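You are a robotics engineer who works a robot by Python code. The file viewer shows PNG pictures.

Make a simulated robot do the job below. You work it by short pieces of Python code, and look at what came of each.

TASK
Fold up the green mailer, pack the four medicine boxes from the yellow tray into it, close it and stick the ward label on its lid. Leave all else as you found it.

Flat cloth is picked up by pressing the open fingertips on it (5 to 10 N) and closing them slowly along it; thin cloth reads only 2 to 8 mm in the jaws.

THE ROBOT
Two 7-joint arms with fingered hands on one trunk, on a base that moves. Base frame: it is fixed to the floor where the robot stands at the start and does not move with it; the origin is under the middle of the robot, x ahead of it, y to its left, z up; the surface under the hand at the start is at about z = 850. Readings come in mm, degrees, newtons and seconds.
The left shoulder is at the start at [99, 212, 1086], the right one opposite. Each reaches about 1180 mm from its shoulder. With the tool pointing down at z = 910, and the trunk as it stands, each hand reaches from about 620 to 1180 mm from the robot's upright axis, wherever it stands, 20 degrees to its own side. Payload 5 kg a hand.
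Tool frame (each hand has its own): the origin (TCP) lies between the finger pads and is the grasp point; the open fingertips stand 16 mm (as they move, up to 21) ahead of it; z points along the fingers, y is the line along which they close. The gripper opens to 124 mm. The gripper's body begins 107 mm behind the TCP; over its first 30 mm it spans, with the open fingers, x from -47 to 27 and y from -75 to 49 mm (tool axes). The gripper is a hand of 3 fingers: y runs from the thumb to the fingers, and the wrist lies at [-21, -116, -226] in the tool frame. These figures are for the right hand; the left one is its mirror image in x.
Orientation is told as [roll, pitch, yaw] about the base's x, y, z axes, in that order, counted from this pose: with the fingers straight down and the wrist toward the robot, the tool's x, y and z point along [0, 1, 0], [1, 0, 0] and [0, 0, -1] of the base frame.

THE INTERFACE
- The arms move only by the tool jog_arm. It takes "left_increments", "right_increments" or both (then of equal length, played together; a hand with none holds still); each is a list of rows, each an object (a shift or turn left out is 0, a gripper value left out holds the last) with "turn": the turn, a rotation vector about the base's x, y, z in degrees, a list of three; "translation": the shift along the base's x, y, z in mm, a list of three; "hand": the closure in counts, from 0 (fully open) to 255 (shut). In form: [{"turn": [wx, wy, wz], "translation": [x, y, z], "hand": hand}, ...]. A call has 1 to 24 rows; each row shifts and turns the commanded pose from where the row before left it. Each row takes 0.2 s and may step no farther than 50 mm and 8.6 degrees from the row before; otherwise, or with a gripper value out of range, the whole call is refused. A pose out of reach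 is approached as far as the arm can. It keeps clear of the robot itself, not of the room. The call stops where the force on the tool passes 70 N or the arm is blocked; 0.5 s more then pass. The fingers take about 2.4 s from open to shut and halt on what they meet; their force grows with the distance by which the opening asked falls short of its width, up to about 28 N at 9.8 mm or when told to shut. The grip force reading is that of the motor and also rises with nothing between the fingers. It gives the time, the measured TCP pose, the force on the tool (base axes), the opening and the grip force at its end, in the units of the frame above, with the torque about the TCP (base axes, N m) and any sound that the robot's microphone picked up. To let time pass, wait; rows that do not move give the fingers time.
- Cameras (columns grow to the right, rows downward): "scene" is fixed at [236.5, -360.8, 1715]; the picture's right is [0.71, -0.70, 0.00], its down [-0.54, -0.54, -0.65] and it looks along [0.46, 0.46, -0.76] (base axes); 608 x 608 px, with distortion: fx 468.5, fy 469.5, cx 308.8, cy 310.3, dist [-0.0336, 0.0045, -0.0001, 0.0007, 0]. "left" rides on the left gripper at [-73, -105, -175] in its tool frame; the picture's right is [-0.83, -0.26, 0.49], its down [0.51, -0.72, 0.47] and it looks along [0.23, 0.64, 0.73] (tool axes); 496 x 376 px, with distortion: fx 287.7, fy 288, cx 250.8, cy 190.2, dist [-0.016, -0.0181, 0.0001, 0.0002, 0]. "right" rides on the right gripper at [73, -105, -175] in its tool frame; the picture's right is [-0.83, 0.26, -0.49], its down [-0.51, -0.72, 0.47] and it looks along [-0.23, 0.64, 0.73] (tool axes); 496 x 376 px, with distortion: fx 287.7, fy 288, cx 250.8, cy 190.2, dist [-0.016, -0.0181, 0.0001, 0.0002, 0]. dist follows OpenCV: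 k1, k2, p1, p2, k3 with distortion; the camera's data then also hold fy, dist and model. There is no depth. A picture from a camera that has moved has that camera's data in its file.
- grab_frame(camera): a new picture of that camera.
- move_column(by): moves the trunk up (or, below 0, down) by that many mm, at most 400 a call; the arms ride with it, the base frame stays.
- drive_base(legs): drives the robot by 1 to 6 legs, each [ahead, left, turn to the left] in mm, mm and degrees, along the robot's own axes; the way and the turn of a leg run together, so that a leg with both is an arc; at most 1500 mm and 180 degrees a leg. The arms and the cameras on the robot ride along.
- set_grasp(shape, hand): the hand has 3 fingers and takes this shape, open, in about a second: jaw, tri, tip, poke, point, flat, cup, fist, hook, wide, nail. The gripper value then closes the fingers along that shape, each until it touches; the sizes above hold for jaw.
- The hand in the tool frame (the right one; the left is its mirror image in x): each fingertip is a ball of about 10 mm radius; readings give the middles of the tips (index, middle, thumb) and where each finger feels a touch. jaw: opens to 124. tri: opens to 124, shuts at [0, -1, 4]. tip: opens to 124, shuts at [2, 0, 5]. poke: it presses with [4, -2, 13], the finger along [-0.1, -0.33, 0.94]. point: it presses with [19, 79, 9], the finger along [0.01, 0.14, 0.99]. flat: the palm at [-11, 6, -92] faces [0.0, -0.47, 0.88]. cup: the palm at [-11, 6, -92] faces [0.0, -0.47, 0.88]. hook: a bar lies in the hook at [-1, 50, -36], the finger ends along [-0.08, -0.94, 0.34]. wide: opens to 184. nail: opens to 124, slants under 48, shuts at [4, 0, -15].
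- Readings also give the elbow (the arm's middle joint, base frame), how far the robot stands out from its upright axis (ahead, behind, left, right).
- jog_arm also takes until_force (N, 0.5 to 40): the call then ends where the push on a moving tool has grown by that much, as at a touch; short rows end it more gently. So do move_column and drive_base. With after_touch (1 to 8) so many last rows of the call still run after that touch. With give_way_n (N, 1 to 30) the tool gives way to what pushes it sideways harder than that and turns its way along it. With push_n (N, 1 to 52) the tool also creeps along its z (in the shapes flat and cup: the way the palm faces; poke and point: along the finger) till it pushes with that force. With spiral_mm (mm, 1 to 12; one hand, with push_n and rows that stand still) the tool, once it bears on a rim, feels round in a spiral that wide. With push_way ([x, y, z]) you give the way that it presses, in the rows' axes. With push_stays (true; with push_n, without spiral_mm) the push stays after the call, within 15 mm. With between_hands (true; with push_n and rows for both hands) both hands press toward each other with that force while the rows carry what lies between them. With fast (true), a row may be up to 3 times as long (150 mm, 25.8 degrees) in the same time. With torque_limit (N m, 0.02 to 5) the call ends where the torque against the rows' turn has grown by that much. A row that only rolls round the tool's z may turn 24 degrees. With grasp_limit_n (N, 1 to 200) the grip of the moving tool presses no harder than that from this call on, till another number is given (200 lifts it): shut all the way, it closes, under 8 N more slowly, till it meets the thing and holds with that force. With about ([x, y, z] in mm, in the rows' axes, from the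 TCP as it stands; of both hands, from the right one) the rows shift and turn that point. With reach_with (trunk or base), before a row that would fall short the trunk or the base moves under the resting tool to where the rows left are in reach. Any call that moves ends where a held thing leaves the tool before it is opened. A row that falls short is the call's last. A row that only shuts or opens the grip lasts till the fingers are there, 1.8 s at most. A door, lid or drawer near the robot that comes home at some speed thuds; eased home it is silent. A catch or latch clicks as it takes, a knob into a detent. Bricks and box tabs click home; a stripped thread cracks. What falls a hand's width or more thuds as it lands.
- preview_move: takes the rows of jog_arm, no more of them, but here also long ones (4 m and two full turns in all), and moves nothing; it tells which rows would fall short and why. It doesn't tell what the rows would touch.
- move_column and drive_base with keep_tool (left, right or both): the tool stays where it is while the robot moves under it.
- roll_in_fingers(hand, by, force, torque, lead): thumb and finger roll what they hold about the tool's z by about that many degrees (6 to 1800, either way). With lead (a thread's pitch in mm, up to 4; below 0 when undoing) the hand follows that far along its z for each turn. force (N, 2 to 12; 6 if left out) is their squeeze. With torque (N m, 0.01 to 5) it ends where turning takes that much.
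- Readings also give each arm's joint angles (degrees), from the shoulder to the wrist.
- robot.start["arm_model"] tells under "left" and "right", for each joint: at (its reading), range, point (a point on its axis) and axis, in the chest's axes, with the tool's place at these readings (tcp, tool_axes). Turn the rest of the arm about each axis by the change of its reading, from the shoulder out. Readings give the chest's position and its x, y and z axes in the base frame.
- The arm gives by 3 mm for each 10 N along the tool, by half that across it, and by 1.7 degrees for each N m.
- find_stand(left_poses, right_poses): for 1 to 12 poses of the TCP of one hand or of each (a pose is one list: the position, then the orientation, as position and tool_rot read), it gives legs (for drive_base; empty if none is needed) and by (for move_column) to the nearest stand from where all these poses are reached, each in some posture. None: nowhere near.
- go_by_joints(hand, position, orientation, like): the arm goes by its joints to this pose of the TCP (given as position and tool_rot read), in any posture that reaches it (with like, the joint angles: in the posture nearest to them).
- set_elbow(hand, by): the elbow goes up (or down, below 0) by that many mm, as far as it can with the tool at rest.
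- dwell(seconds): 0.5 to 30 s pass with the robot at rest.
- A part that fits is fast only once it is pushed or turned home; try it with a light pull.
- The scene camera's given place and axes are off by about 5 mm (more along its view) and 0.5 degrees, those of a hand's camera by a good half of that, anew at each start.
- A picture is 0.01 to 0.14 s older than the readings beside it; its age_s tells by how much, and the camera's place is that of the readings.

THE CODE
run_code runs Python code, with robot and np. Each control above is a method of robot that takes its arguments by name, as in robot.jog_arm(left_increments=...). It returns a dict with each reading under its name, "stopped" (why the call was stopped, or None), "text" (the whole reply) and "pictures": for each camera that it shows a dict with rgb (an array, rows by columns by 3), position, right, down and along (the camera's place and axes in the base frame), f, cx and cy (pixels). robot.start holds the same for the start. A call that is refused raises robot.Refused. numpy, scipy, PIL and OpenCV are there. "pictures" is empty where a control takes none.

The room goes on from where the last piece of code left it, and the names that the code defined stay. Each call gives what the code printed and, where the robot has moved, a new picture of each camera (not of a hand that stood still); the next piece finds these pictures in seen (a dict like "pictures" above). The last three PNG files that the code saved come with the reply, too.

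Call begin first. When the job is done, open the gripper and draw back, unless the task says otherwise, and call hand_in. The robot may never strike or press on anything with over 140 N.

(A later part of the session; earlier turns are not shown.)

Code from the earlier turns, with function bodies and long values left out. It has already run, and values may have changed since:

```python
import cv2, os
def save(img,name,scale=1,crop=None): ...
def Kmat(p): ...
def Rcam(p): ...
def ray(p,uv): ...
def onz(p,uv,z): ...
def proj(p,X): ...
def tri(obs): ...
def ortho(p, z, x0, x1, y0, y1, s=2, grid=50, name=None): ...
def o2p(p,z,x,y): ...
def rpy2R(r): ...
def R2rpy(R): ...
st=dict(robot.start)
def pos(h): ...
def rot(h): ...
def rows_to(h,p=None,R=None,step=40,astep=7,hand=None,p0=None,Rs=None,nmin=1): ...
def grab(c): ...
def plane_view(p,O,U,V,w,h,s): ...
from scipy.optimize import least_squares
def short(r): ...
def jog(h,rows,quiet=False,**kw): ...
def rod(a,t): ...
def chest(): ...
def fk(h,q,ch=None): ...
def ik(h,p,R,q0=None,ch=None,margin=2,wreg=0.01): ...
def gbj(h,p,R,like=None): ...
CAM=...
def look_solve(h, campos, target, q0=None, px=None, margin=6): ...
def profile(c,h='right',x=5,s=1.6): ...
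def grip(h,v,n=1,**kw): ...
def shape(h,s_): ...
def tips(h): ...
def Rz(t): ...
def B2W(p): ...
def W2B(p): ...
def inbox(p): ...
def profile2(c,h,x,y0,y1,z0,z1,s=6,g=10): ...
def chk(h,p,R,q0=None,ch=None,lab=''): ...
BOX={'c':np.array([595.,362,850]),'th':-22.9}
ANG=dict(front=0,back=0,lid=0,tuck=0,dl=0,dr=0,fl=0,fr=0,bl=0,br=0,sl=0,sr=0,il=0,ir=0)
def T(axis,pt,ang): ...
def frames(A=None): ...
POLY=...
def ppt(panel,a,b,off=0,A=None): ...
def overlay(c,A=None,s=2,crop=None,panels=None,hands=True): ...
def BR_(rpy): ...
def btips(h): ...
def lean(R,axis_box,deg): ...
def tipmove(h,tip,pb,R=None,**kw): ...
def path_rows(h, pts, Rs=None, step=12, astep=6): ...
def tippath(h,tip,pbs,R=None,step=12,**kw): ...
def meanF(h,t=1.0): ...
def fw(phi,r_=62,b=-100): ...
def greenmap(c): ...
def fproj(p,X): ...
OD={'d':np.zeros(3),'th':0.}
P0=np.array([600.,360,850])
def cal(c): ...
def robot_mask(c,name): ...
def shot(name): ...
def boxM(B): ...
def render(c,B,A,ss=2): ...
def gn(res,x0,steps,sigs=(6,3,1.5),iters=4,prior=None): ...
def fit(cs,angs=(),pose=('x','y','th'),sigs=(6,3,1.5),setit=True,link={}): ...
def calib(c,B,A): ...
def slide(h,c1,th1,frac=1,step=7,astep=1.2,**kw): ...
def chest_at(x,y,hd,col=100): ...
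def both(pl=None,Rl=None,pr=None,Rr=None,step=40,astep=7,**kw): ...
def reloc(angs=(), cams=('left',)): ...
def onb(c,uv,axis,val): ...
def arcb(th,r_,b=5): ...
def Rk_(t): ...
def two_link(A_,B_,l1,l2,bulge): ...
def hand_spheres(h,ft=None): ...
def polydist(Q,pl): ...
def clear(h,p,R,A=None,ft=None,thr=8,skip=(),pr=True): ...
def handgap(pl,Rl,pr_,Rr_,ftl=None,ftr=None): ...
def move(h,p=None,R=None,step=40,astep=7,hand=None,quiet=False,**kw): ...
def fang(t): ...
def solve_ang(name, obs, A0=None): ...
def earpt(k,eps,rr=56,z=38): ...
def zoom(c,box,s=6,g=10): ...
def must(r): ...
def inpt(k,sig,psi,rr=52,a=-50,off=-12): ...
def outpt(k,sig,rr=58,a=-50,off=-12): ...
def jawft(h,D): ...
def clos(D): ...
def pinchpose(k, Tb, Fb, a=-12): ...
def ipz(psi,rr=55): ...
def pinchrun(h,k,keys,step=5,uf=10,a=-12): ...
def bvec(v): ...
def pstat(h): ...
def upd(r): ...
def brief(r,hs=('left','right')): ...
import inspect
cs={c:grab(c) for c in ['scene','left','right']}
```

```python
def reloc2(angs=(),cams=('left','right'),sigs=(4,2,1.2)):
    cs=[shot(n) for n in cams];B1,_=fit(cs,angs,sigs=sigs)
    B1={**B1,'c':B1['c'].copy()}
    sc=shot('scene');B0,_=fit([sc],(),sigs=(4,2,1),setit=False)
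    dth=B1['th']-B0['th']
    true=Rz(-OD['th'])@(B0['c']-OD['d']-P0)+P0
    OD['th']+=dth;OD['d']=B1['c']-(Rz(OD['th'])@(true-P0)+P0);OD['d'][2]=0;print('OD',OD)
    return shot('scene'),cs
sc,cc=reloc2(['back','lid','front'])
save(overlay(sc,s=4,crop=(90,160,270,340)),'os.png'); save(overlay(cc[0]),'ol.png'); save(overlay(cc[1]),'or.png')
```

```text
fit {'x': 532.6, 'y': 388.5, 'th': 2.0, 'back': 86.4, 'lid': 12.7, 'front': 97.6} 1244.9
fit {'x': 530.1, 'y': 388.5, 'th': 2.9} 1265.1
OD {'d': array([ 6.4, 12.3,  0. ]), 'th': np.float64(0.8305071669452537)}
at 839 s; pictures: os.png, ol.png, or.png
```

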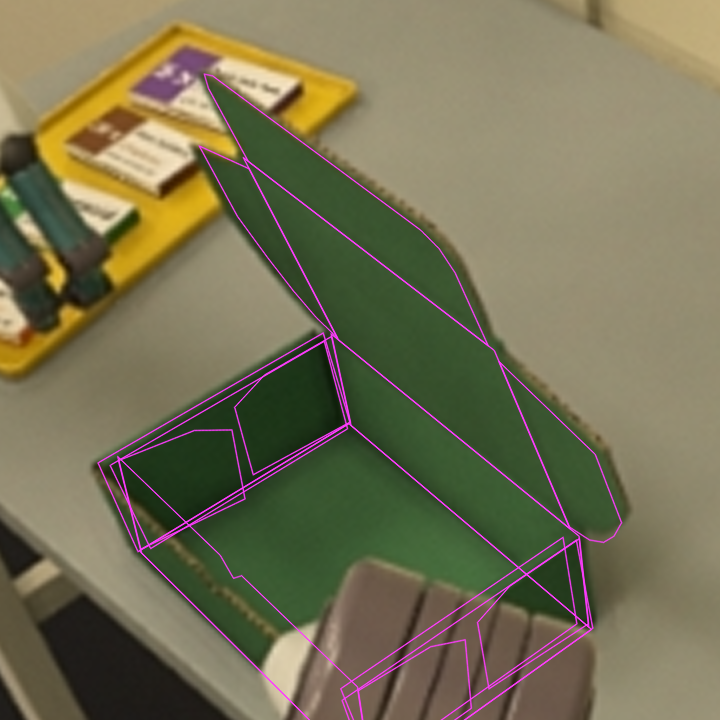

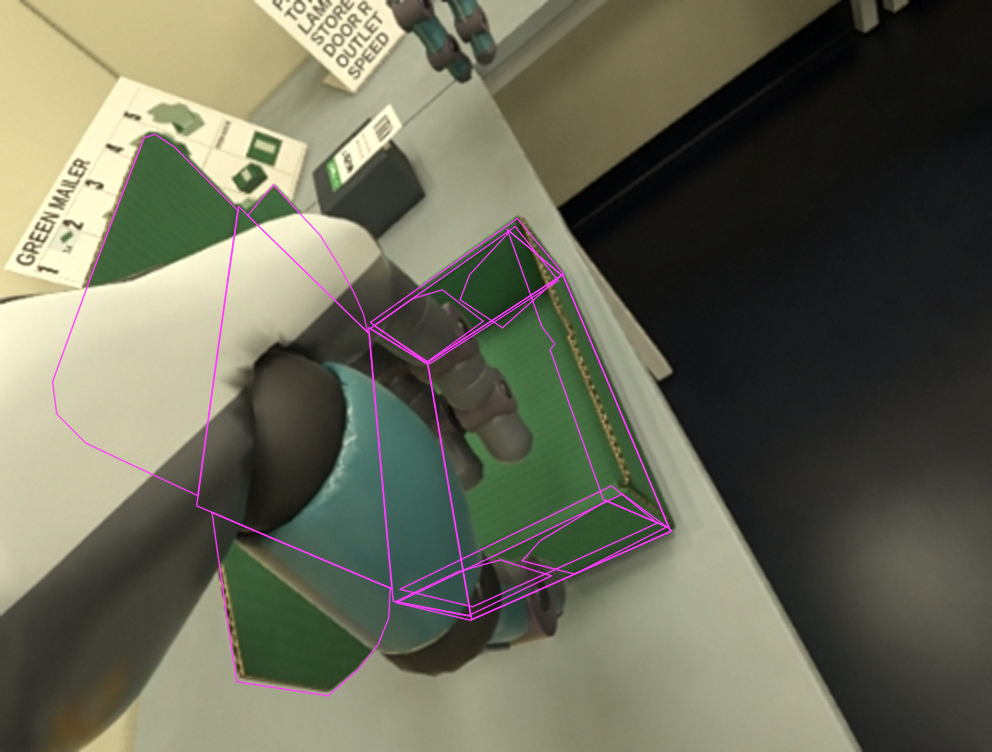

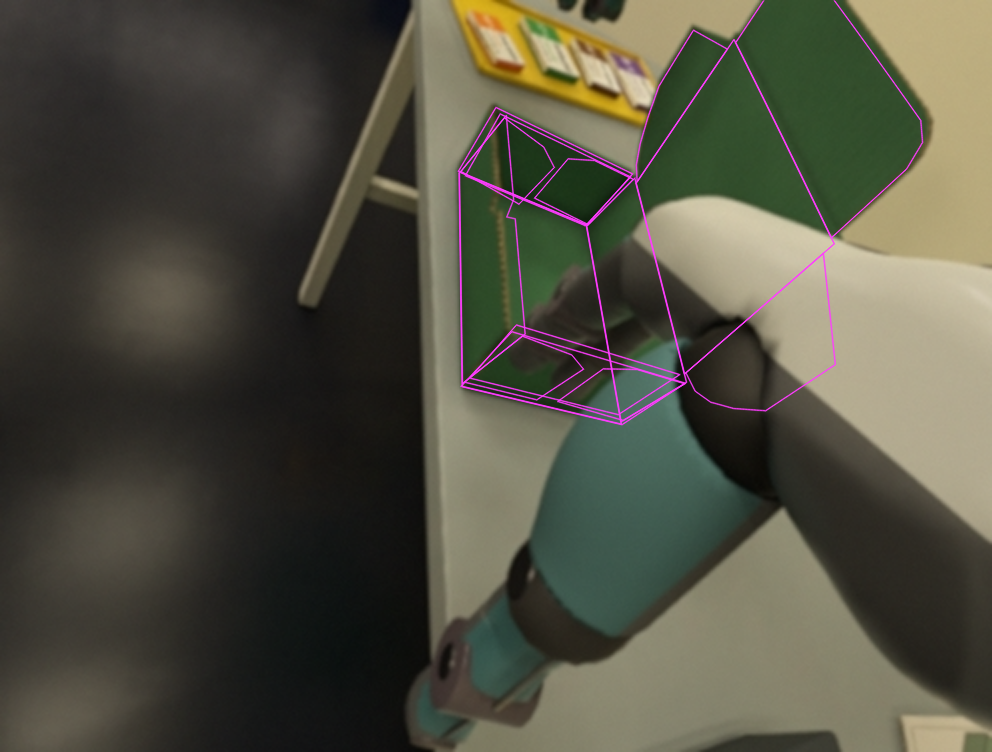

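```python
ANG['front']=88;BOX['th']=2.6
print(st['left_joint angles'],st['robot x, y, heading'],st['chest position'],st['stands out'])
P_,R_,q_=look_solve('left',np.array([470,800,1200.]),[640,860,865],px=(380,130))
print(CAM['left'])
```

```text
[91.2, 36.5, -55.3, 96.4, 91.6, -79.1, -37.7] [-261.0, 425.1, 5.1] [-211.7, 430.6, 1271.6] [791.0, 260.0, 568.0, 702.0]
look left tcp [ 641.8  882.3 1096.5] rpy [ 48.8  29.  -45.4] cam [ 469.9  800.4 1200.2] q [103.8  43.5 -67.6  81.8  47.7 -76.4 -42.3] elbow [ 126.8  978.1 1203.7]
(array([ -73., -105., -175.]), array([[-0.8, -0.3,  0.5],
       [ 0.5, -0.7,  0.5],
       [ 0.2,  0.6,  0.7]]))
at 839 s; pictures: none, as the robot has not moved
```

```python
r=move('left',pos('left')+[0,110,40],rot('left'),step=30,hand=0)
r=move('left',P_,R_,step=30)
t1=shot('left')
save(t1['rgb'],'t1.png',2)
ortho(t1,872,430,880,660,1060,s=2,name='o1.png');
```

```text
L: p[ 462.9  654.1 1079.6] r[  3.8  -0.2 -84.1] F[-0.7 -0.5  0.5] w103.3 g0.1 | 
L: p[ 641.4  881.  1097.3] r[ 48.9  29.1 -45.1] F[ 0.7 -1.  -0.7] w123.9 g0.1 |
at 845 s; pictures: scene, left, t1.png, o1.png
```

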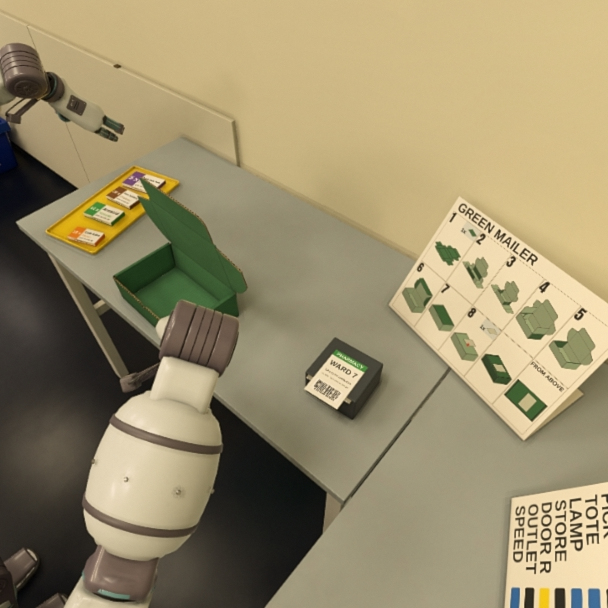

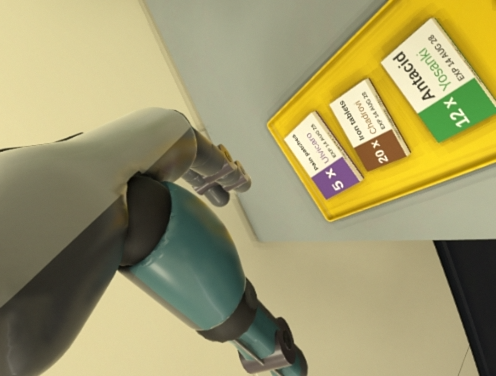

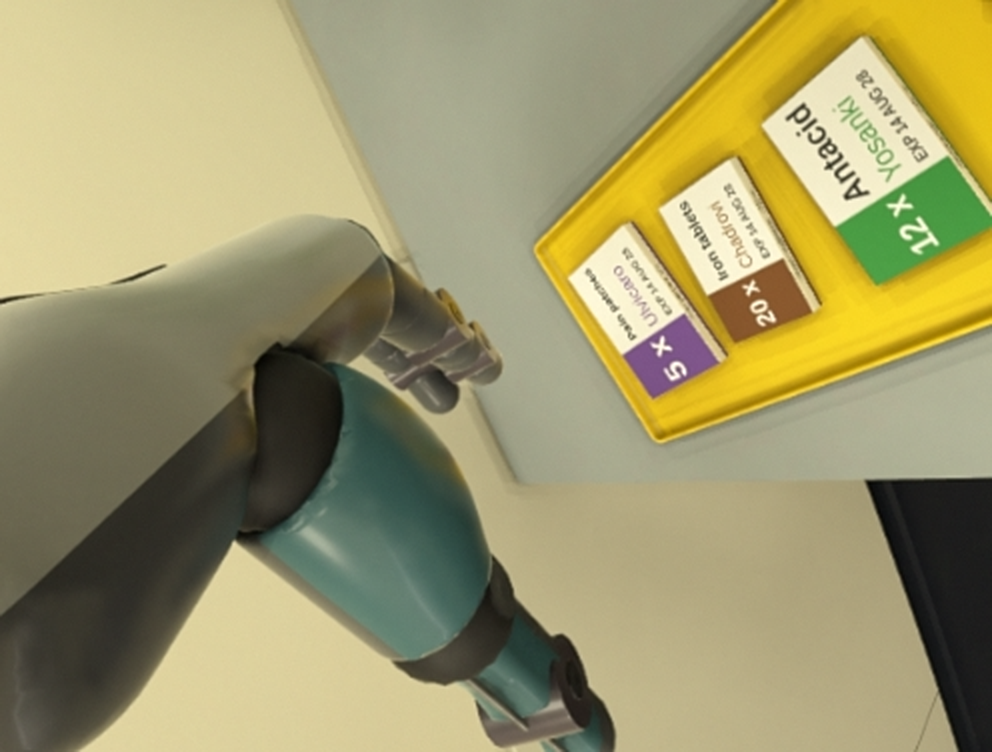

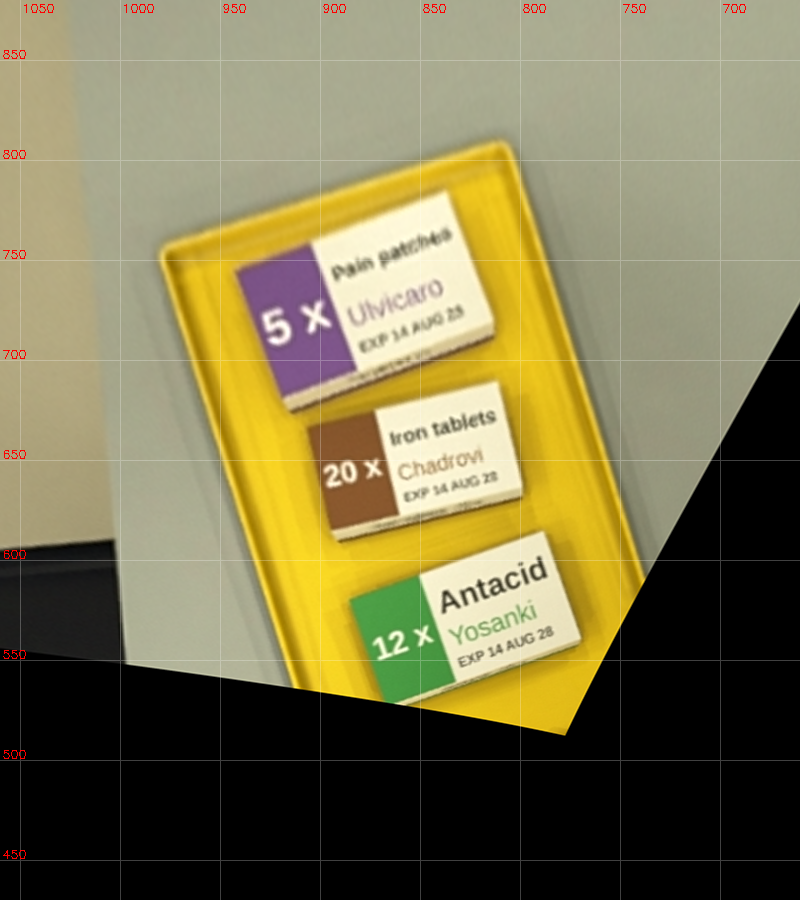

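```python
P_,R_,q_=look_solve('left',np.array([300,800,1120.]),[560,830,865],px=(370,150))
r=move('left',P_,R_,step=30)
t2=shot('left')
ortho(t2,872,400,850,660,1060,s=2,name='o2.png')
save(zoom(t2,(240,0,496,300),s=4,g=20),'t2.png')
save(zoom(t1,(240,0,496,250),s=4,g=20),'t1.png')
```

```text
look left tcp [ 509.8  818.3 1066. ] rpy [ 65.5  27.7 -59.5] cam [ 300.7  799.8 1120.4] q [ 92.7  61.5 -68.  117.2  36.  -63.7 -40.7] elbow [  -3.2 1066.5 1174.9]
L: p[ 510.2  819.7 1065.1] r[ 65.7  27.7 -59.6] F[ 0.8 -1.   0.8] w123.9 g0.1 |
at 849 s; pictures: scene, left, o2.png, t2.png, t1.png
```

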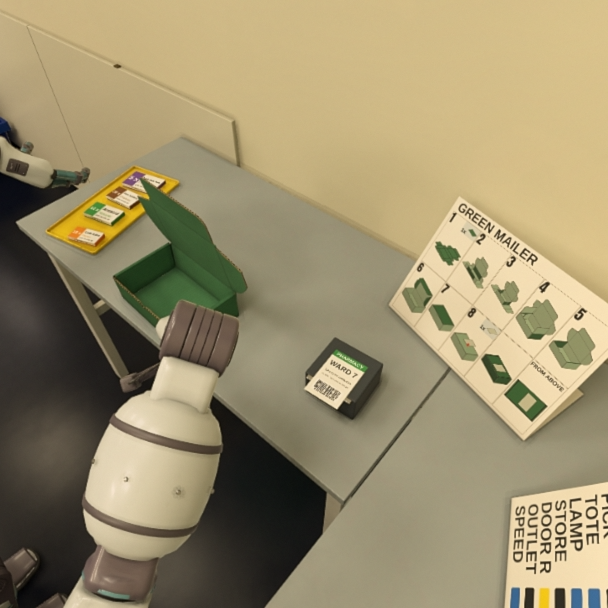

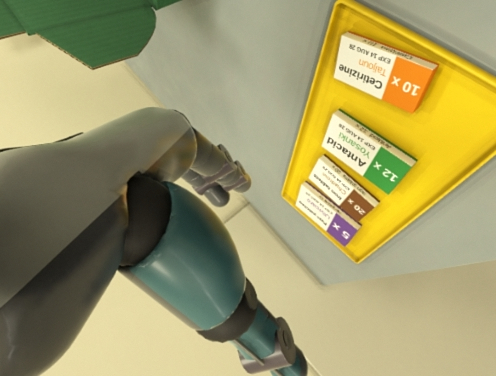

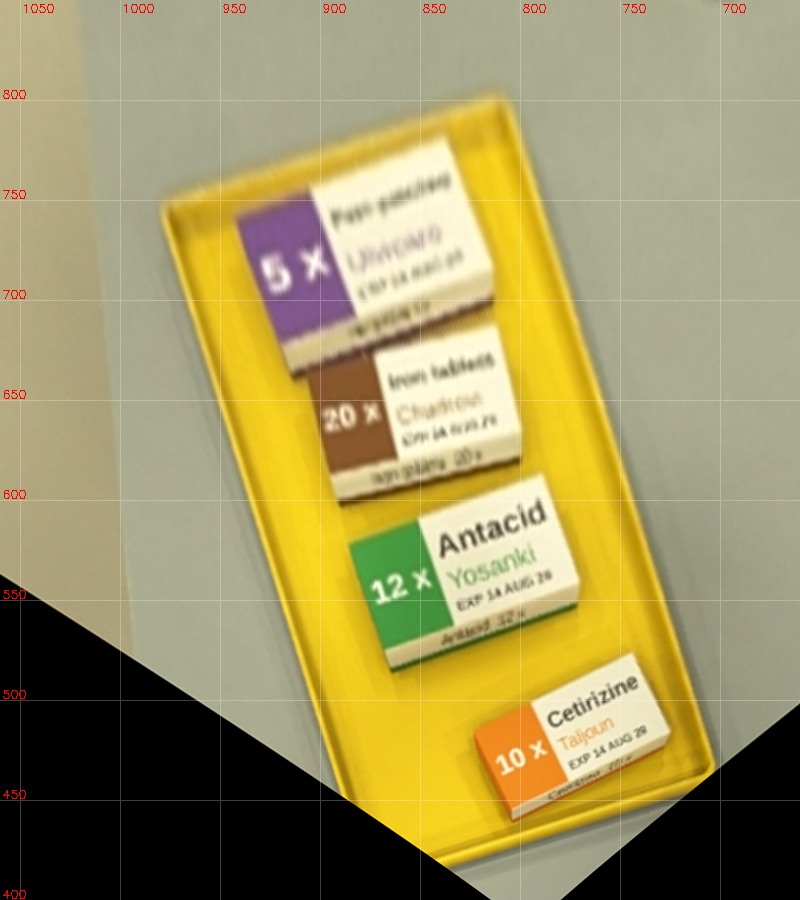

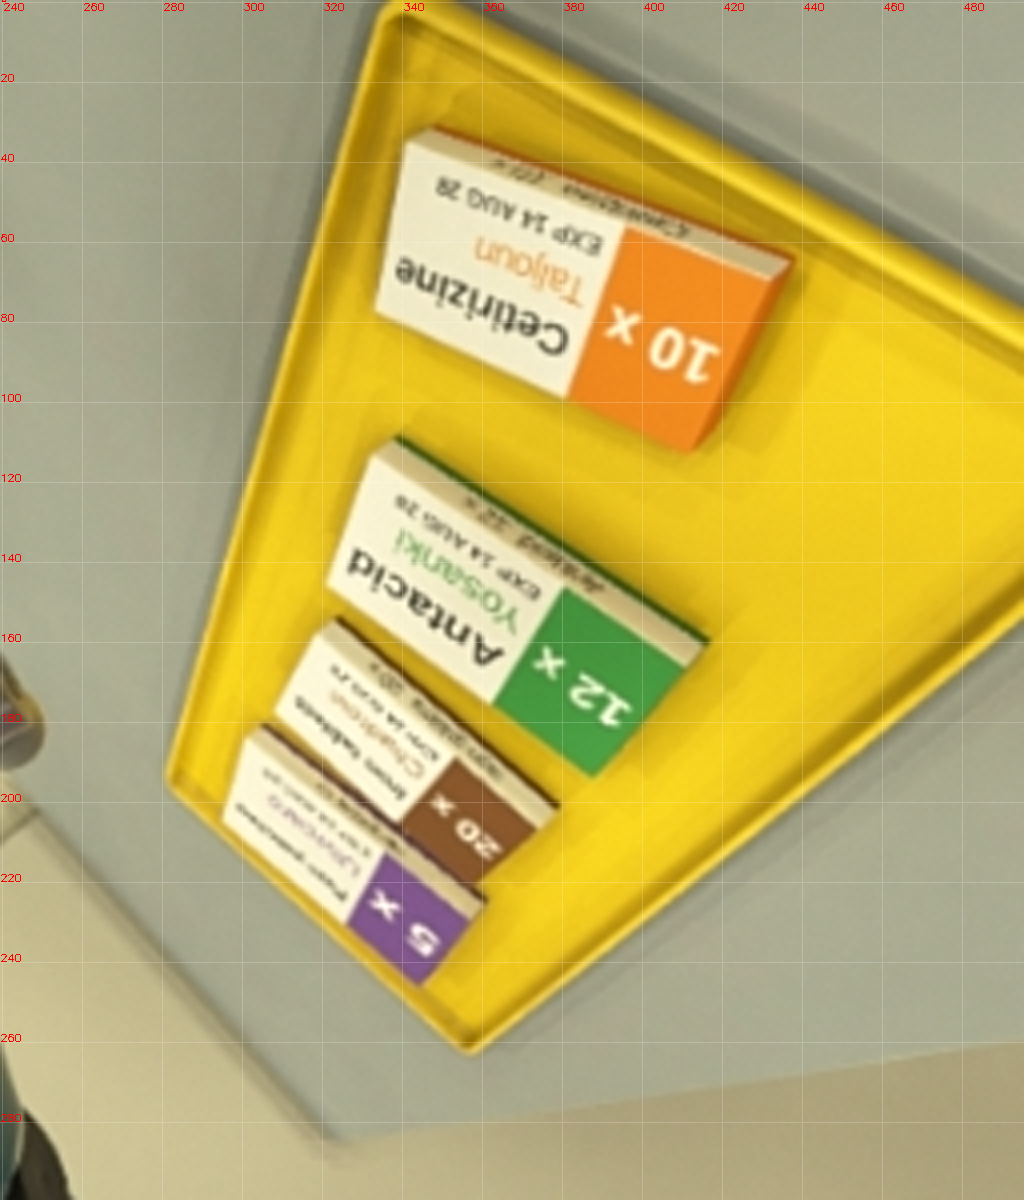

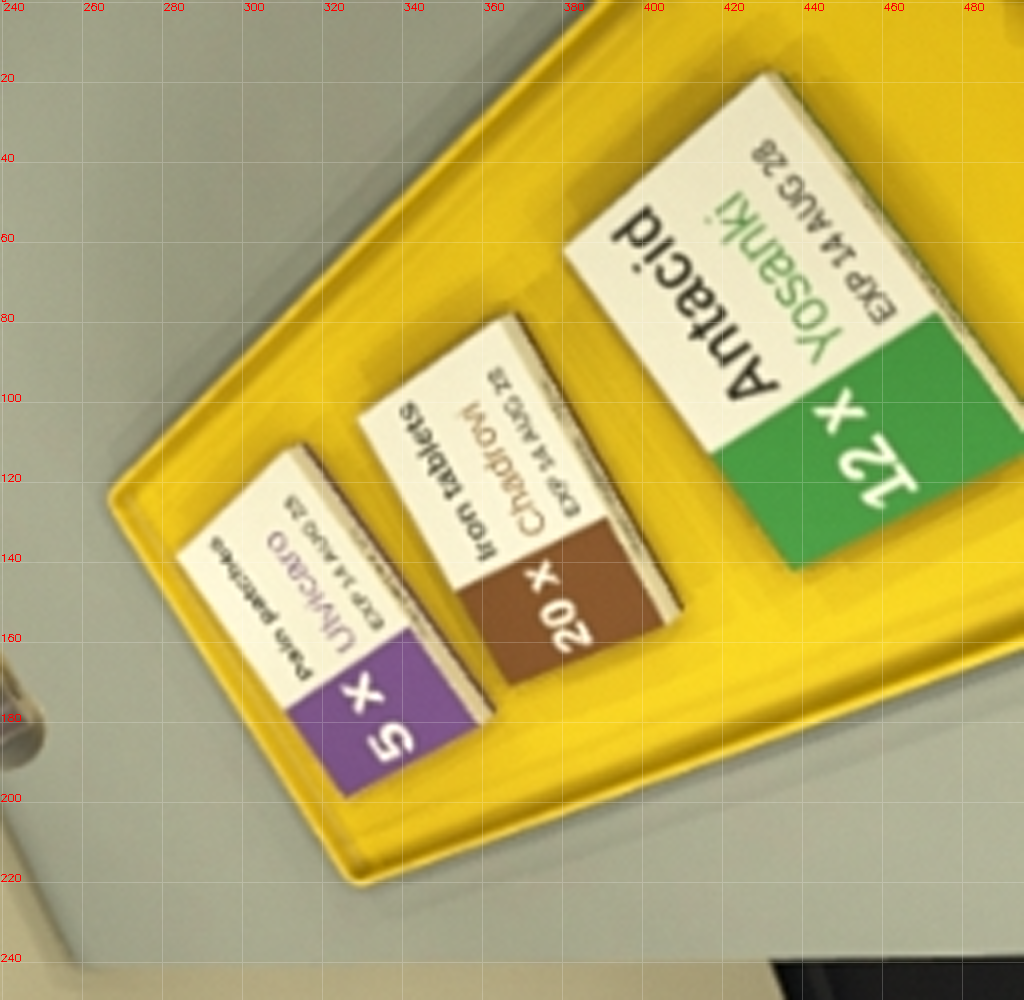

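```python
def zz(X,Y,x0=240,y0=0,s=4): return (x0+X/s-.5,y0+Y/s-.5)
# corner key: (sx (near=-1/far=1), sy (right=-1/left=1), top)
OBS={'green':[(t1,(-1,-1,1),zz(768,71)),(t1,(1,-1,1),zz(563,250)),(t1,(1,1,1),zz(794,572)),(t2,(-1,-1,1),zz(371,457)),(t2,(1,-1,1),zz(326,584)),(t2,(1,1,1),zz(593,778)),(t2,(-1,1,1),zz(685,669)),(t2,(-1,-1,0),zz(397,434)),(t2,(-1,1,0),zz(711,641))],
'brown':[(t1,(-1,-1,1),zz(508,313)),(t1,(1,-1,1),zz(357,417)),(t1,(1,1,1),zz(510,686)),(t1,(-1,1,1),zz(669,626)),(t2,(-1,-1,1),zz(312,639)),(t2,(1,-1,1),zz(274,711)),(t2,(-1,1,1),zz(535,829)),(t2,(-1,-1,0),zz(336,616)),(t2,(-1,1,0),zz(559,804))],
'purple':[(t1,(-1,-1,1),zz(294,445)),(t1,(1,-1,1),zz(176,555)),(t1,(1,1,1),zz(347,798)),(t1,(-1,1,1),zz(482,724)),(t2,(-1,-1,1),zz(243,741)),(t2,(1,-1,1),zz(222,820)),(t2,(1,1,1),zz(421,987)),(t2,(-1,1,1),zz(469,921)),(t2,(-1,-1,0),zz(263,722)),(t2,(-1,1,0),zz(487,899))],
'orange':[(t2,(-1,-1,1),zz(405,144)),(t2,(1,-1,1),zz(375,310)),(t2,(1,1,1),zz(690,453)),(t2,(-1,1,1),zz(769,281)),(t2,(-1,-1,0),zz(434,124)),(t2,(-1,1,0),zz(795,258))]}
MED={}
def mcorner(m,k): return np.array([m[0],m[1],m[6]])+Rz(m[2])@np.array([k[0]*m[3]/2,k[1]*m[4]/2,k[2]*m[5]])
for n,x0 in (('green',(570,828)),('brown',(650,853)),('purple',(730,878)),('orange',(483,773))):
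    def f(x): return np.r_[np.concatenate([proj(c,mcorner(x,k)[None])[0]-uv for c,k,uv in OBS[n]]),(x[6]-853)*(0.05 if n!='orange' else 5)]
    s=least_squares(f,[*x0,18,55,100,20,853]);MED[n]=s.x;print(n,s.x,np.abs(s.fun).max().round(2))
print(tri([(t1,zz(108,495)),(t2,zz(168,785))]),tri([(t1,zz(355,884)),(t2,zz(472,1054))]))
print(onz(t2,zz(390,8),865))
```

```text
green [570.3 828.1  19.1  57.4 104.1  13.  857.7] 0.72
brown [649.7 852.5  12.7  54.7  97.6  13.5 860.1] 1.16
purple [731.6 878.   20.2  69.4 113.3  11.8 859.1] 1.16
orange [489.4 773.1  26.3  44.2  90.9  12.2 853. ] 0.49
(array([815.5, 807.6, 864.6]), [1.52911590764326, 1.5291159076435101]) (array([764.9, 987.1, 859.5]), [0.807942554673058, 0.8079425546734236])
[469.6 701.3 865. ]
at 849 s; pictures: none, as the robot has not moved
```

```python
for base in [(-110,450,5),(-90,520,5),(-60,520,0)]:
    ch=chest_at(*base,col=180)
    print(base)
    for n in MED:
        m=MED[n]
        chk('left',[m[0],m[1],868],[6,0,m[2]-90],ch=ch,lab=n)
    chk('left',B2W([-15,0,20]),[6,0,BOX['th']-90],ch=ch,lab='place')
    chk('left',B2W([-40,0,150]),[10,0,BOX['th']-90],ch=ch,lab='above')
```

```text
(-110, 450, 5)
green left [570.3 828.1 868. ] [  6.    0.  -70.9] q [ 67.  57. -43.  96.  92. -67. -55.] err 0.0 0.0 elb [ 109. 1073. 1067.] wr [ 530.  937. 1095.]
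brown left [649.7 852.5 868. ] [  6.    0.  -77.3] q [ 73.  47. -40.  78.  91. -78. -69.] err 0.0 0.0 elb [ 185. 1021. 1047.] wr [ 622.  965. 1095.]
purple left [731.6 878.  868. ] [  6.    0.  -69.8] q [ 81.  39. -41.  60.  87. -78. -71.] err 0.0 0.0 elb [ 248.  977. 1061.] wr [ 689.  986. 1095.]
orange left [489.4 773.1 868. ] [  6.    0.  -63.7] q [ 70.  68. -56. 114.  86. -53. -34.] err 0.0 0.0 elb [  61. 1110. 1122.] wr [ 436.  876. 1095.]
place left [517.7 387.8 870. ] [  6.    0.  -87.4] q [ 83.  27. -69. 105.  72. -65. -25.] err 0.0 0.0 elb [ 299.  887. 1029.] wr [ 510.  503. 1097.]
above left [ 492.7  386.7 1000. ] [ 10.    0.  -87.4] q [ 90.  28. -65. 115.  74. -72. -16.] err 0.0 0.0 elb [ 324.  896. 1086.] wr [ 469.  502. 1226.]
(-90, 520, 5)
green left [570.3 828.1 868. ] [  6.    0.  -70.9] q [ 69.  57. -49. 104.  88. -63. -45.] err 0.0 0.0 elb [ 138. 1141. 1071.] wr [ 530.  937. 1095.]
brown left [649.7 852.5 868. ] [  6.    0.  -77.3] q [ 73.  47. -44.  87.  90. -74. -60.] err 0.0 0.0 elb [ 200. 1092. 1043.] wr [ 622.  965. 1095.]
purple left [731.6 878.  868. ] [  6.    0.  -69.8] q [ 79.  40. -44.  72.  86. -74. -61.] err 0.0 0.0 elb [ 254. 1053. 1050.] wr [ 689.  986. 1095.]
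orange left [489.4 773.1 868. ] [  6.    0.  -63.7] q [ 73.  65. -62. 120.  77. -52. -22.] err 0.0 0.0 elb [ 106. 1170. 1114.] wr [ 436.  876. 1095.]
place left [517.7 387.8 870. ] [  6.    0.  -87.4] q [ 84.  21. -74. 105.  68. -64. -18.] err 0.0 0.0 elb [ 345.  909. 1030.] wr [ 510.  503. 1097.]
above left [ 492.7  386.7 1000. ] [ 10.    0.  -87.4] q [ 93.  21. -69. 114.  70. -71.  -9.] err 0.0 0.0 elb [ 373.  913. 1092.] wr [ 469.  502. 1226.]
(-60, 520, 0)
green left [570.3 828.1 868. ] [  6.    0.  -70.9] q [ 67.  69. -52. 110.  92. -55. -43.] err 0.0 0.0 elb [ 154. 1169. 1125.] wr [ 530.  937. 1095.]
brown left [649.7 852.5 868. ] [  6.    0.  -77.3] q [ 66.  58. -42.  95.  93. -69. -58.] err 0.0 0.0 elb [ 209. 1123. 1066.] wr [ 622.  965. 1095.]
purple left [731.6 878.  868. ] [  6.    0.  -69.8] q [ 72.  51. -41.  81.  89. -71. -57.] err 0.0 0.0 elb [ 260. 1087. 1056.] wr [ 689.  986. 1095.]
orange left [489.4 773.1 868. ] [  6.    0.  -63.7] q [ 73.  76. -66. 126.  77. -45. -18.] err 0.0 0.0 elb [ 129. 1187. 1167.] wr [ 436.  876. 1095.]
place left [517.7 387.8 870. ] [  6.    0.  -87.4] q [ 84.  28. -74. 112.  65. -63. -12.] err 0.0 0.0 elb [ 386.  924. 1035.] wr [ 510.  503. 1097.]
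above left [ 492.7  386.7 1000. ] [ 10.    0.  -87.4] q [ 92.  27. -69. 121.  68. -71.  -3.] err 0.0 0.0 elb [ 417.  921. 1094.] wr [ 469.  502. 1226.]
at 849 s; pictures: none, as the robot has not moved
```

```python
r=move('left',[480,700,1060],rpy2R([20,0,-75]),step=30)
r=upd(robot.drive_base(legs=[[140,0,0]],keep_tool='both'));brief(r)
print(st['robot x, y, heading'],st['left_joint angles'],st['right_joint angles'])
sc,cc=reloc2(['lid'])
save(overlay(sc,s=4,crop=(90,160,270,340)),'os.png'); save(overlay(cc[0]),'ol.png'); save(overlay(cc[1]),'or.png')
```

```text
L: p[ 480.   701.1 1060. ] r[ 19.8   0.2 -75.1] F[-0.1 -0.2  0.5] w123.9 g0.1 | 
L: p[ 478.5  699.4 1060.5] r[ 19.8   0.2 -75.1] F[-0.6  0.1  0.1] w123.9 g0.0 | R: p[ 397.5  100.  1019.4] r[ 0.1 -0.1 71.3] F[-0.3  0.4 -0.1] w115.2 g0.0 | 
[-119.9, 439.4, 4.9] [88.6, 67.8, -57.4, 125.1, 87.7, -60.9, -32.7] [22.4, 62.5, 17.9, 125.2, 97.0, -87.3, -35.0]
fit {'x': 533.1, 'y': 387.1, 'th': 2.3, 'lid': 13.2} 995.5
fit {'x': 534.0, 'y': 389.6, 'th': 2.1} 1237.2
OD {'d': array([ 5.6, 10. ,  0. ]), 'th': np.float64(0.9883110687940848)}
at 860 s; pictures: scene, left, os.png, ol.png, or.png
```

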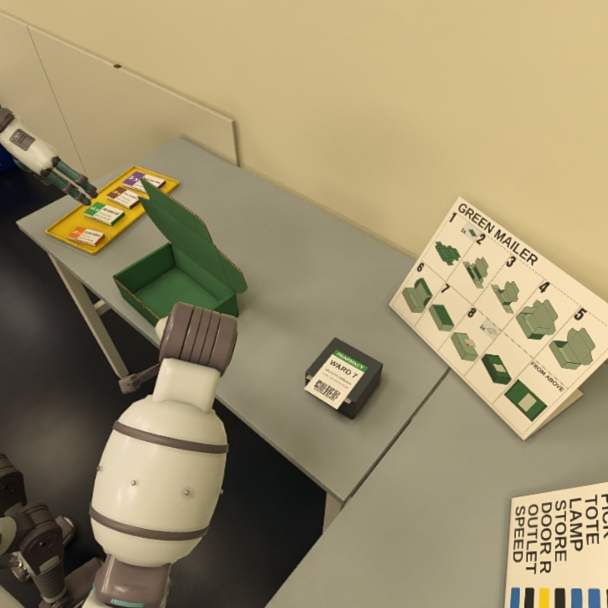

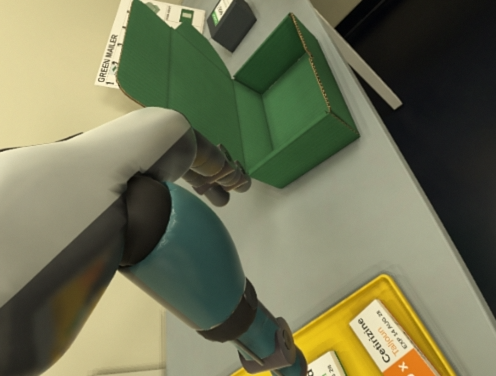

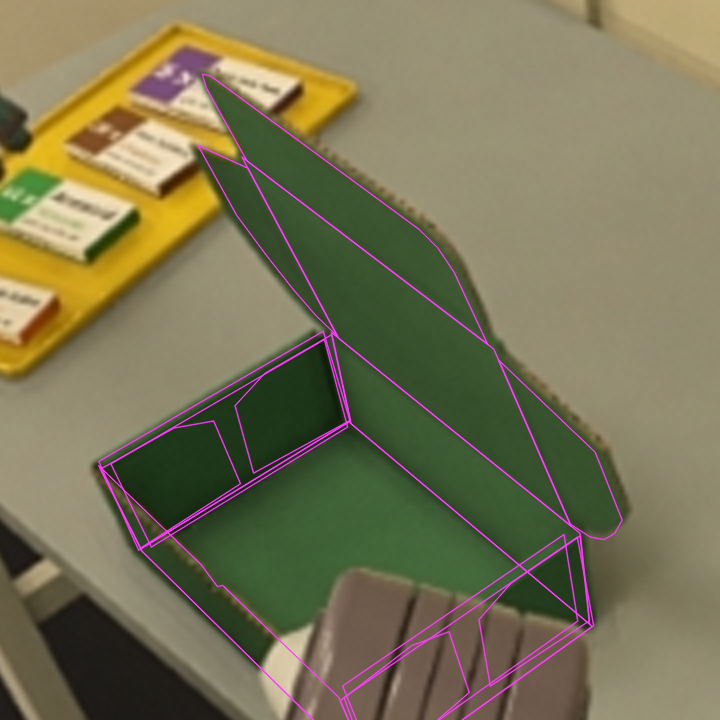

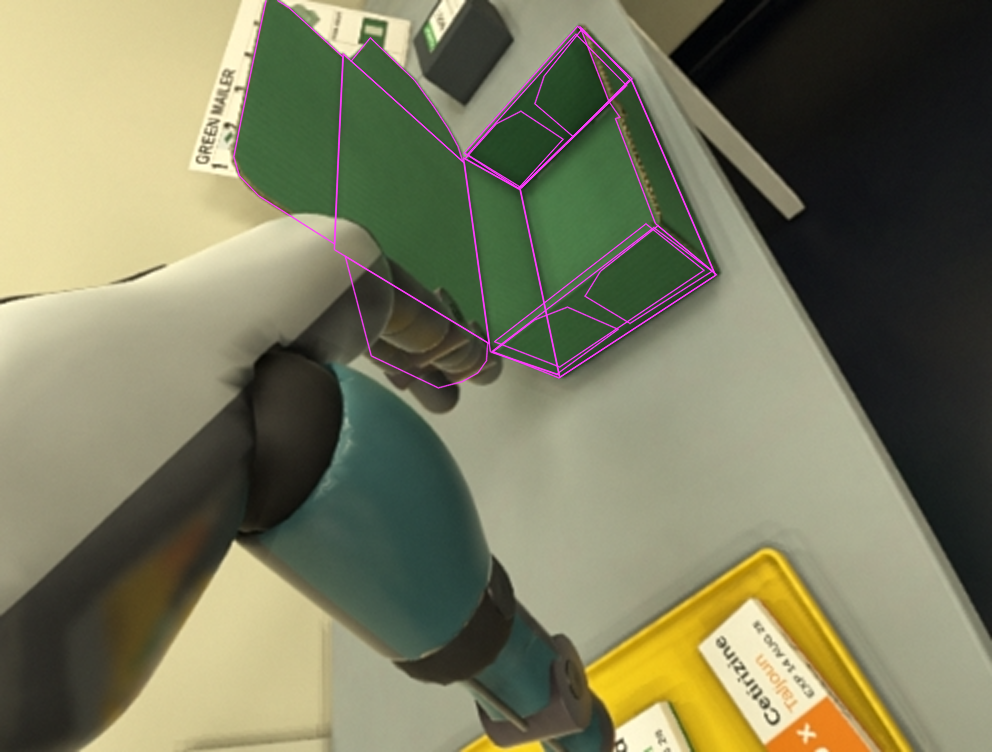

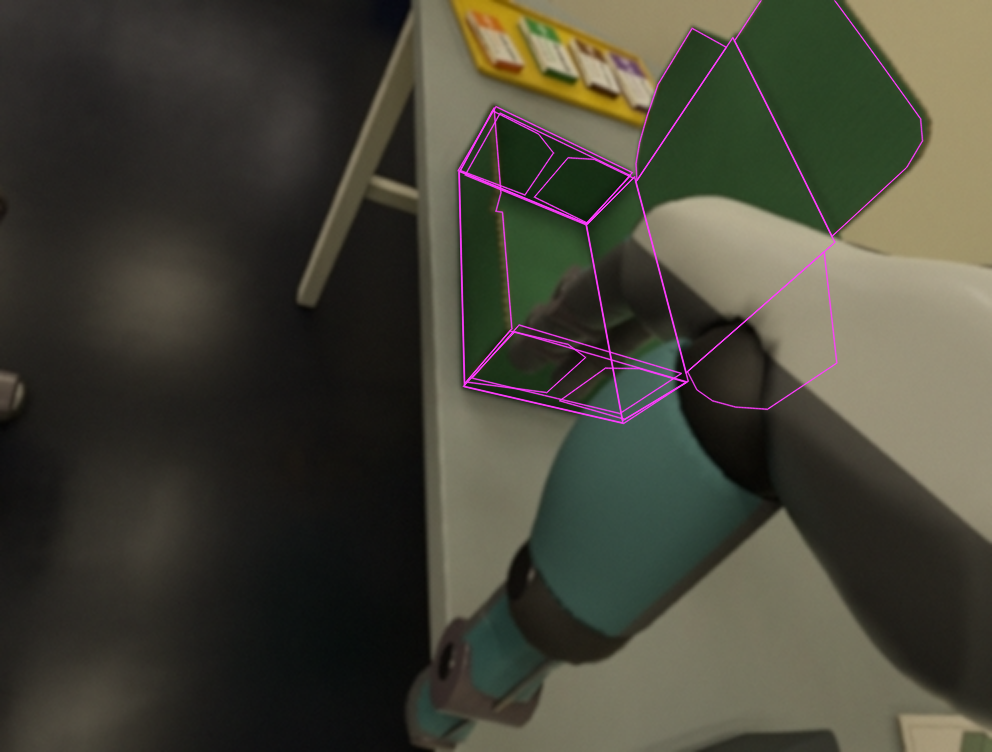

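```python
def medov(c,names=None,s=2,tipsz=None,h='left'):
    im=cv2.resize(np.ascontiguousarray(c['rgb']),None,fx=s,fy=s,interpolation=cv2.INTER_CUBIC)
    def pl(X,col):
        Xc=(X-c['position'])@Rcam(c).T
        if (Xc[:,2]<10).any() or (np.hypot(Xc[:,0],Xc[:,1])>1.5*Xc[:,2]).any(): return
        uv=(proj(c,X)+.5)*s-.5;cv2.polylines(im,[(uv*16).astype(np.int32)],False,col,1,cv2.LINE_AA,4)
    for n in (names or MED):
        m=MED[n];ks=[(-1,-1),(1,-1),(1,1),(-1,1),(-1,-1)]
        for i in range(4):
            pl(np.linspace(mcorner(m,(*ks[i],1)),mcorner(m,(*ks[i+1],1)),6),(255,0,255))
            pl(np.array([mcorner(m,(*ks[i],1)),mcorner(m,(*ks[i],0))]),(255,0,255))
    for t_ in tips(h):
        uv=(proj(c,t_[None])[0]+.5)*s-.5;d=np.linalg.norm(t_-c['position'])
        cv2.circle(im,(int(uv[0]),int(uv[1])),int(10*c['f']/d*s),(0,255,255),1,cv2.LINE_AA)
    return im
m=MED['purple'];Rp=rpy2R([5,0,m[2]-90]);u_=Rz(m[2])@np.array([1,0,0.])
pp=np.array([m[0],m[1],0])-10*u_
r=move('left',pp+[0,0,960],Rp,step=35)
c=shot('left');t3=c
print(st['left_fingertips'],tips('left'))
save(medov(c),'m.png')
```

```text
L: p[722.6 874.2 959.9] r[  4.6  -0.3 -69.8] F[-0.6  0.9 -0.4] w123.9 g0.2 | 
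[[-9.2, 70.7, 3.0], [16.2, 71.3, 5.1], [0.2, -72.8, 2.4]] [[738.6 804.7 956.5]
 [762.8 813.  956.5]
 [697.8 942.6 957.1]]
at 864 s; pictures: scene, left, m.png
```

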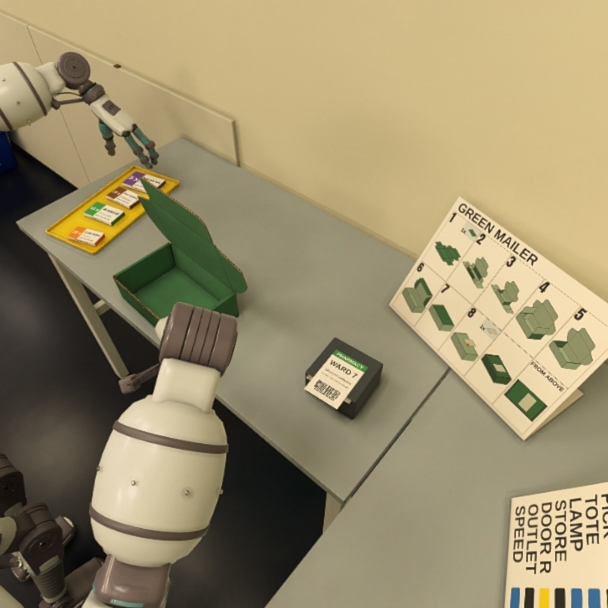

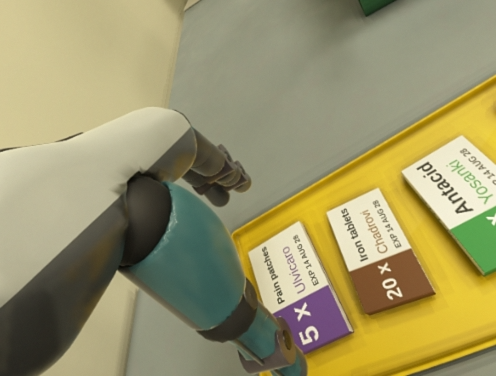

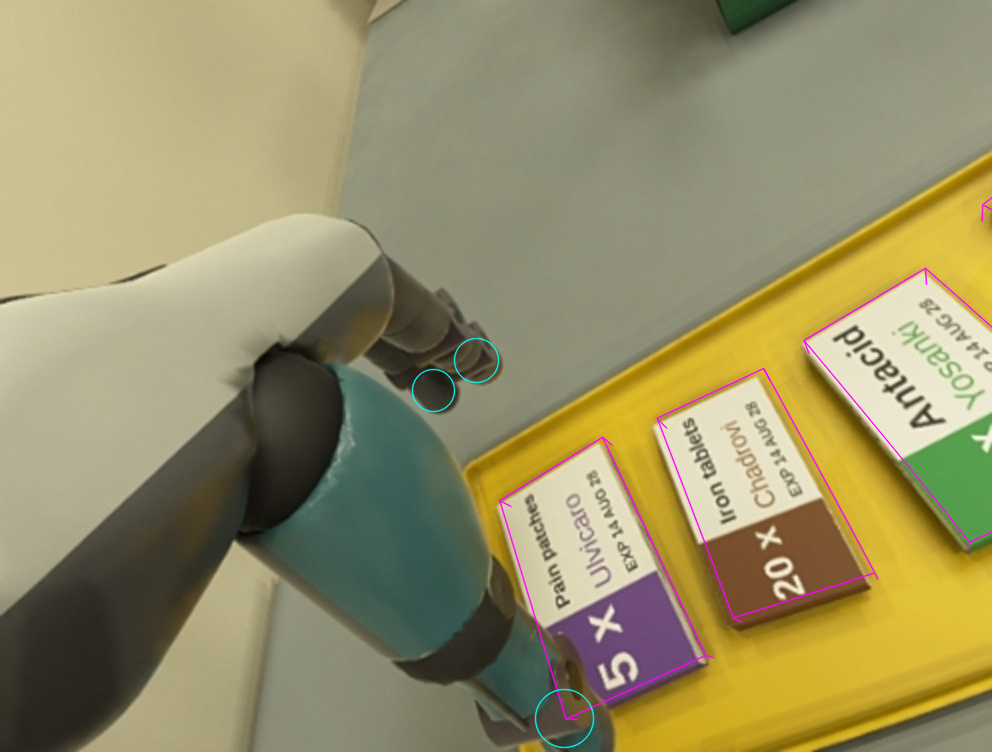

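```python
save(zoom(t3,(230,120,496,376),s=4,g=20),'t3.png')
```

```text
at 864 s; pictures: t3.png
```

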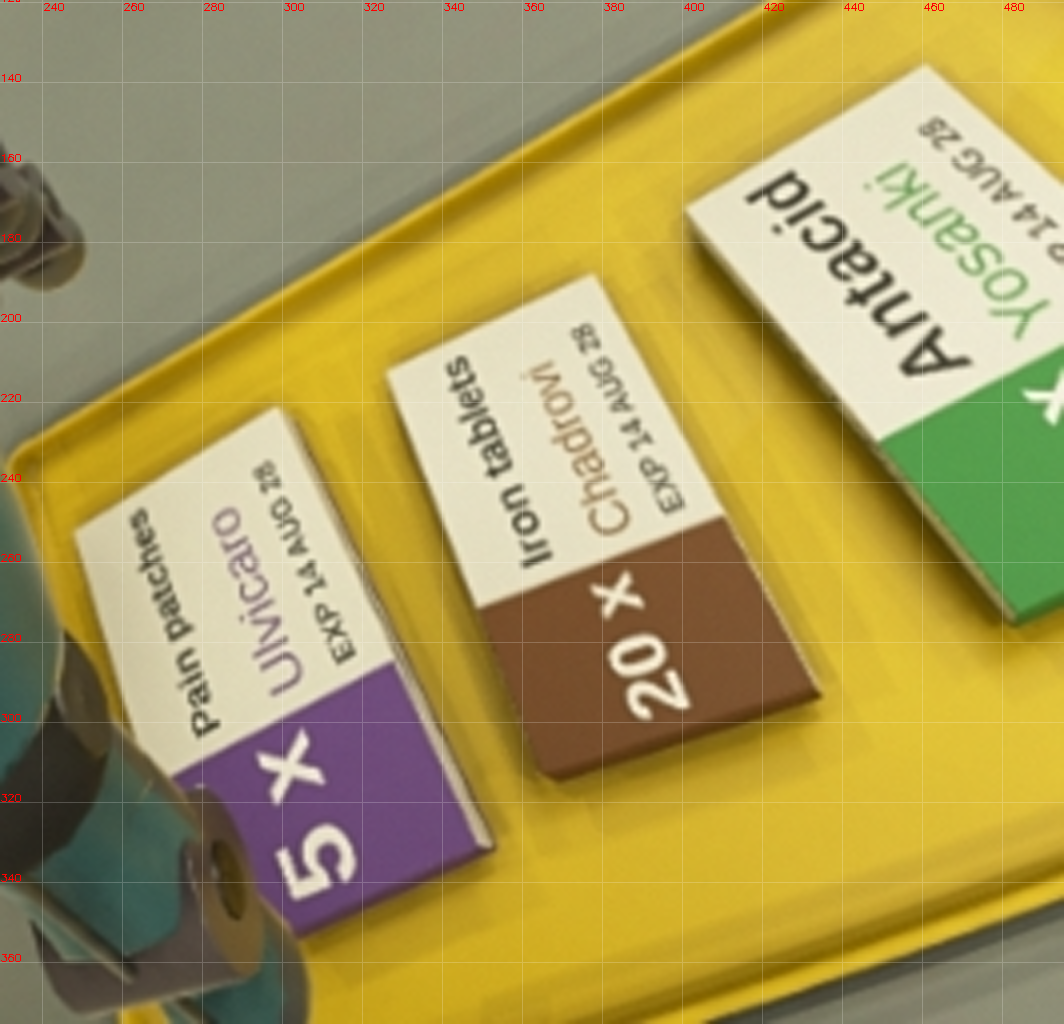

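```python
z3=lambda X,Y: zz(X,Y,230,120,4)
OBS['purple']+=[(t3,(-1,-1,1),z3(277,406)),(t3,(1,-1,1),z3(74,534)),(t3,(-1,1,1),z3(478,843)),(t3,(-1,1,0),z3(496,848))]
OBS['brown']+=[(t3,(-1,-1,1),z3(593,273)),(t3,(1,-1,1),z3(386,373)),(t3,(1,1,1),z3(541,771)),(t3,(-1,1,1),z3(810,683)),(t3,(-1,1,0),z3(823,697))]
OBS['green']+=[(t3,(-1,-1,1),z3(926,63)),(t3,(1,-1,1),z3(684,208)),(t3,(1,1,1),z3(1016,611))]
names=['green','brown','purple','orange']
def fall(x):
    out=[];zb=x[24];d1=x[25:28];d2=x[28:31]
    for i,n in enumerate(names):
        m=np.r_[x[6*i:6*i+6],zb]
        for c,k,uv in OBS[n]:
            d=d1 if c is t1 else d2 if c is t2 else 0
            out.append(proj(c,(mcorner(m,k)+d)[None])[0]-uv)
    return np.r_[np.concatenate(out),0.3*(zb-853),0.3*(d1-[.8,2.3,0]),0.3*(d2-[.8,2.3,0])]
s=least_squares(fall,np.r_[np.concatenate([MED[n][:6] for n in names]),853,np.zeros(6)])
for i,n in enumerate(names): MED[n]=np.r_[s.x[6*i:6*i+6],s.x[24]];print(n,MED[n])
print(s.x[25:],np.abs(s.fun).max())
save(medov(t3),'m.png')
```

```text
green [571.  827.7  19.3  58.2 105.2  13.8 853.1]
brown [653.9 853.2  13.1  54.9  99.8  13.7 853.1]
purple [737.2 879.1  20.2  70.6 115.3  11.6 853.1]
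orange [485.9 772.4  26.3  44.   90.4  12.1 853.1]
[ 0.3  0.3 -0.8  2.5  0.9  1.3] 1.7767774439428194
at 864 s; pictures: m.png
```

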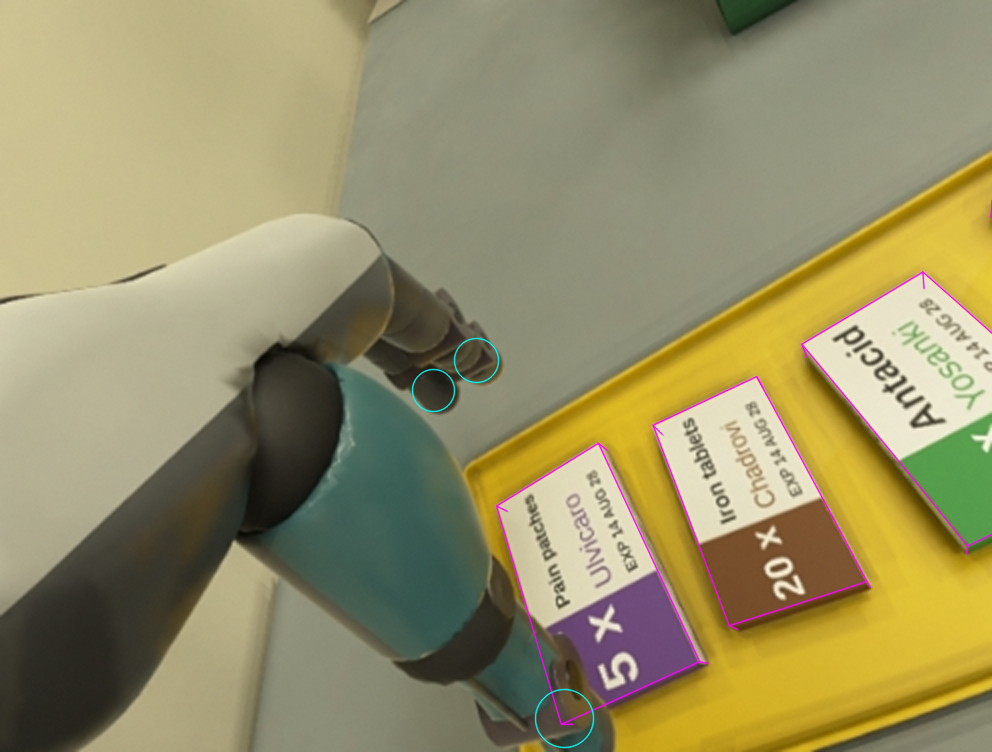

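```python
def pickpose(n,off=-10,roll=5):
    m=MED[n];R=rpy2R([roll,0,m[2]-90]);u=Rz(m[2])@np.array([1,0,0.]);v=Rz(m[2])@np.array([0,1,0.])
    return np.array([m[0],m[1],0])+off*u-0.9*v,R
def mtips(n):
    m=MED[n];return ((tips('left')-[m[0],m[1],m[6]])@Rz(m[2])).round(1).tolist()
pp,Rp=pickpose('purple')
r=move('left',pp+[0,0,884],Rp,step=20)
print(mtips('purple'))
r=move('left',pp+[0,0,862],Rp,step=3,until_force=2)
print(mtips('purple'),meanF('left'),mtips('purple'),st.get('left_touch'))
c=shot('left');save(medov(c),'m.png')
```

```text
L: p[727.9 874.6 883.7] r[  5.3   0.1 -69.8] F[ 0.2  0.4 -0.4] w123.9 g0.0 | 
[[-19.2, -71.7, 26.6], [6.3, -72.3, 26.9], [-9.9, 71.8, 28.3]]
L: p[729.6 875.6 869.1] r[  5.4   0.  -69.8] F[-0.4 -0.1  0.3] w123.9 g0.1 T-x- |  STOP:stopped in row 8 (left hand): the force on the tool changed by as much as was asked; the c
[[-17.2, -71.3, 12.1], [7.2, -72.6, 12.8], [-7.8, 71.2, 13.6]] [0.  0.2 0.4] [[-17.4, -71.3, 12.0], [8.1, -72.3, 13.0], [-8.0, 71.2, 13.7]] [None, [10.6, 75.9, 15.8], None]
at 871 s; pictures: scene, left, m.png
```

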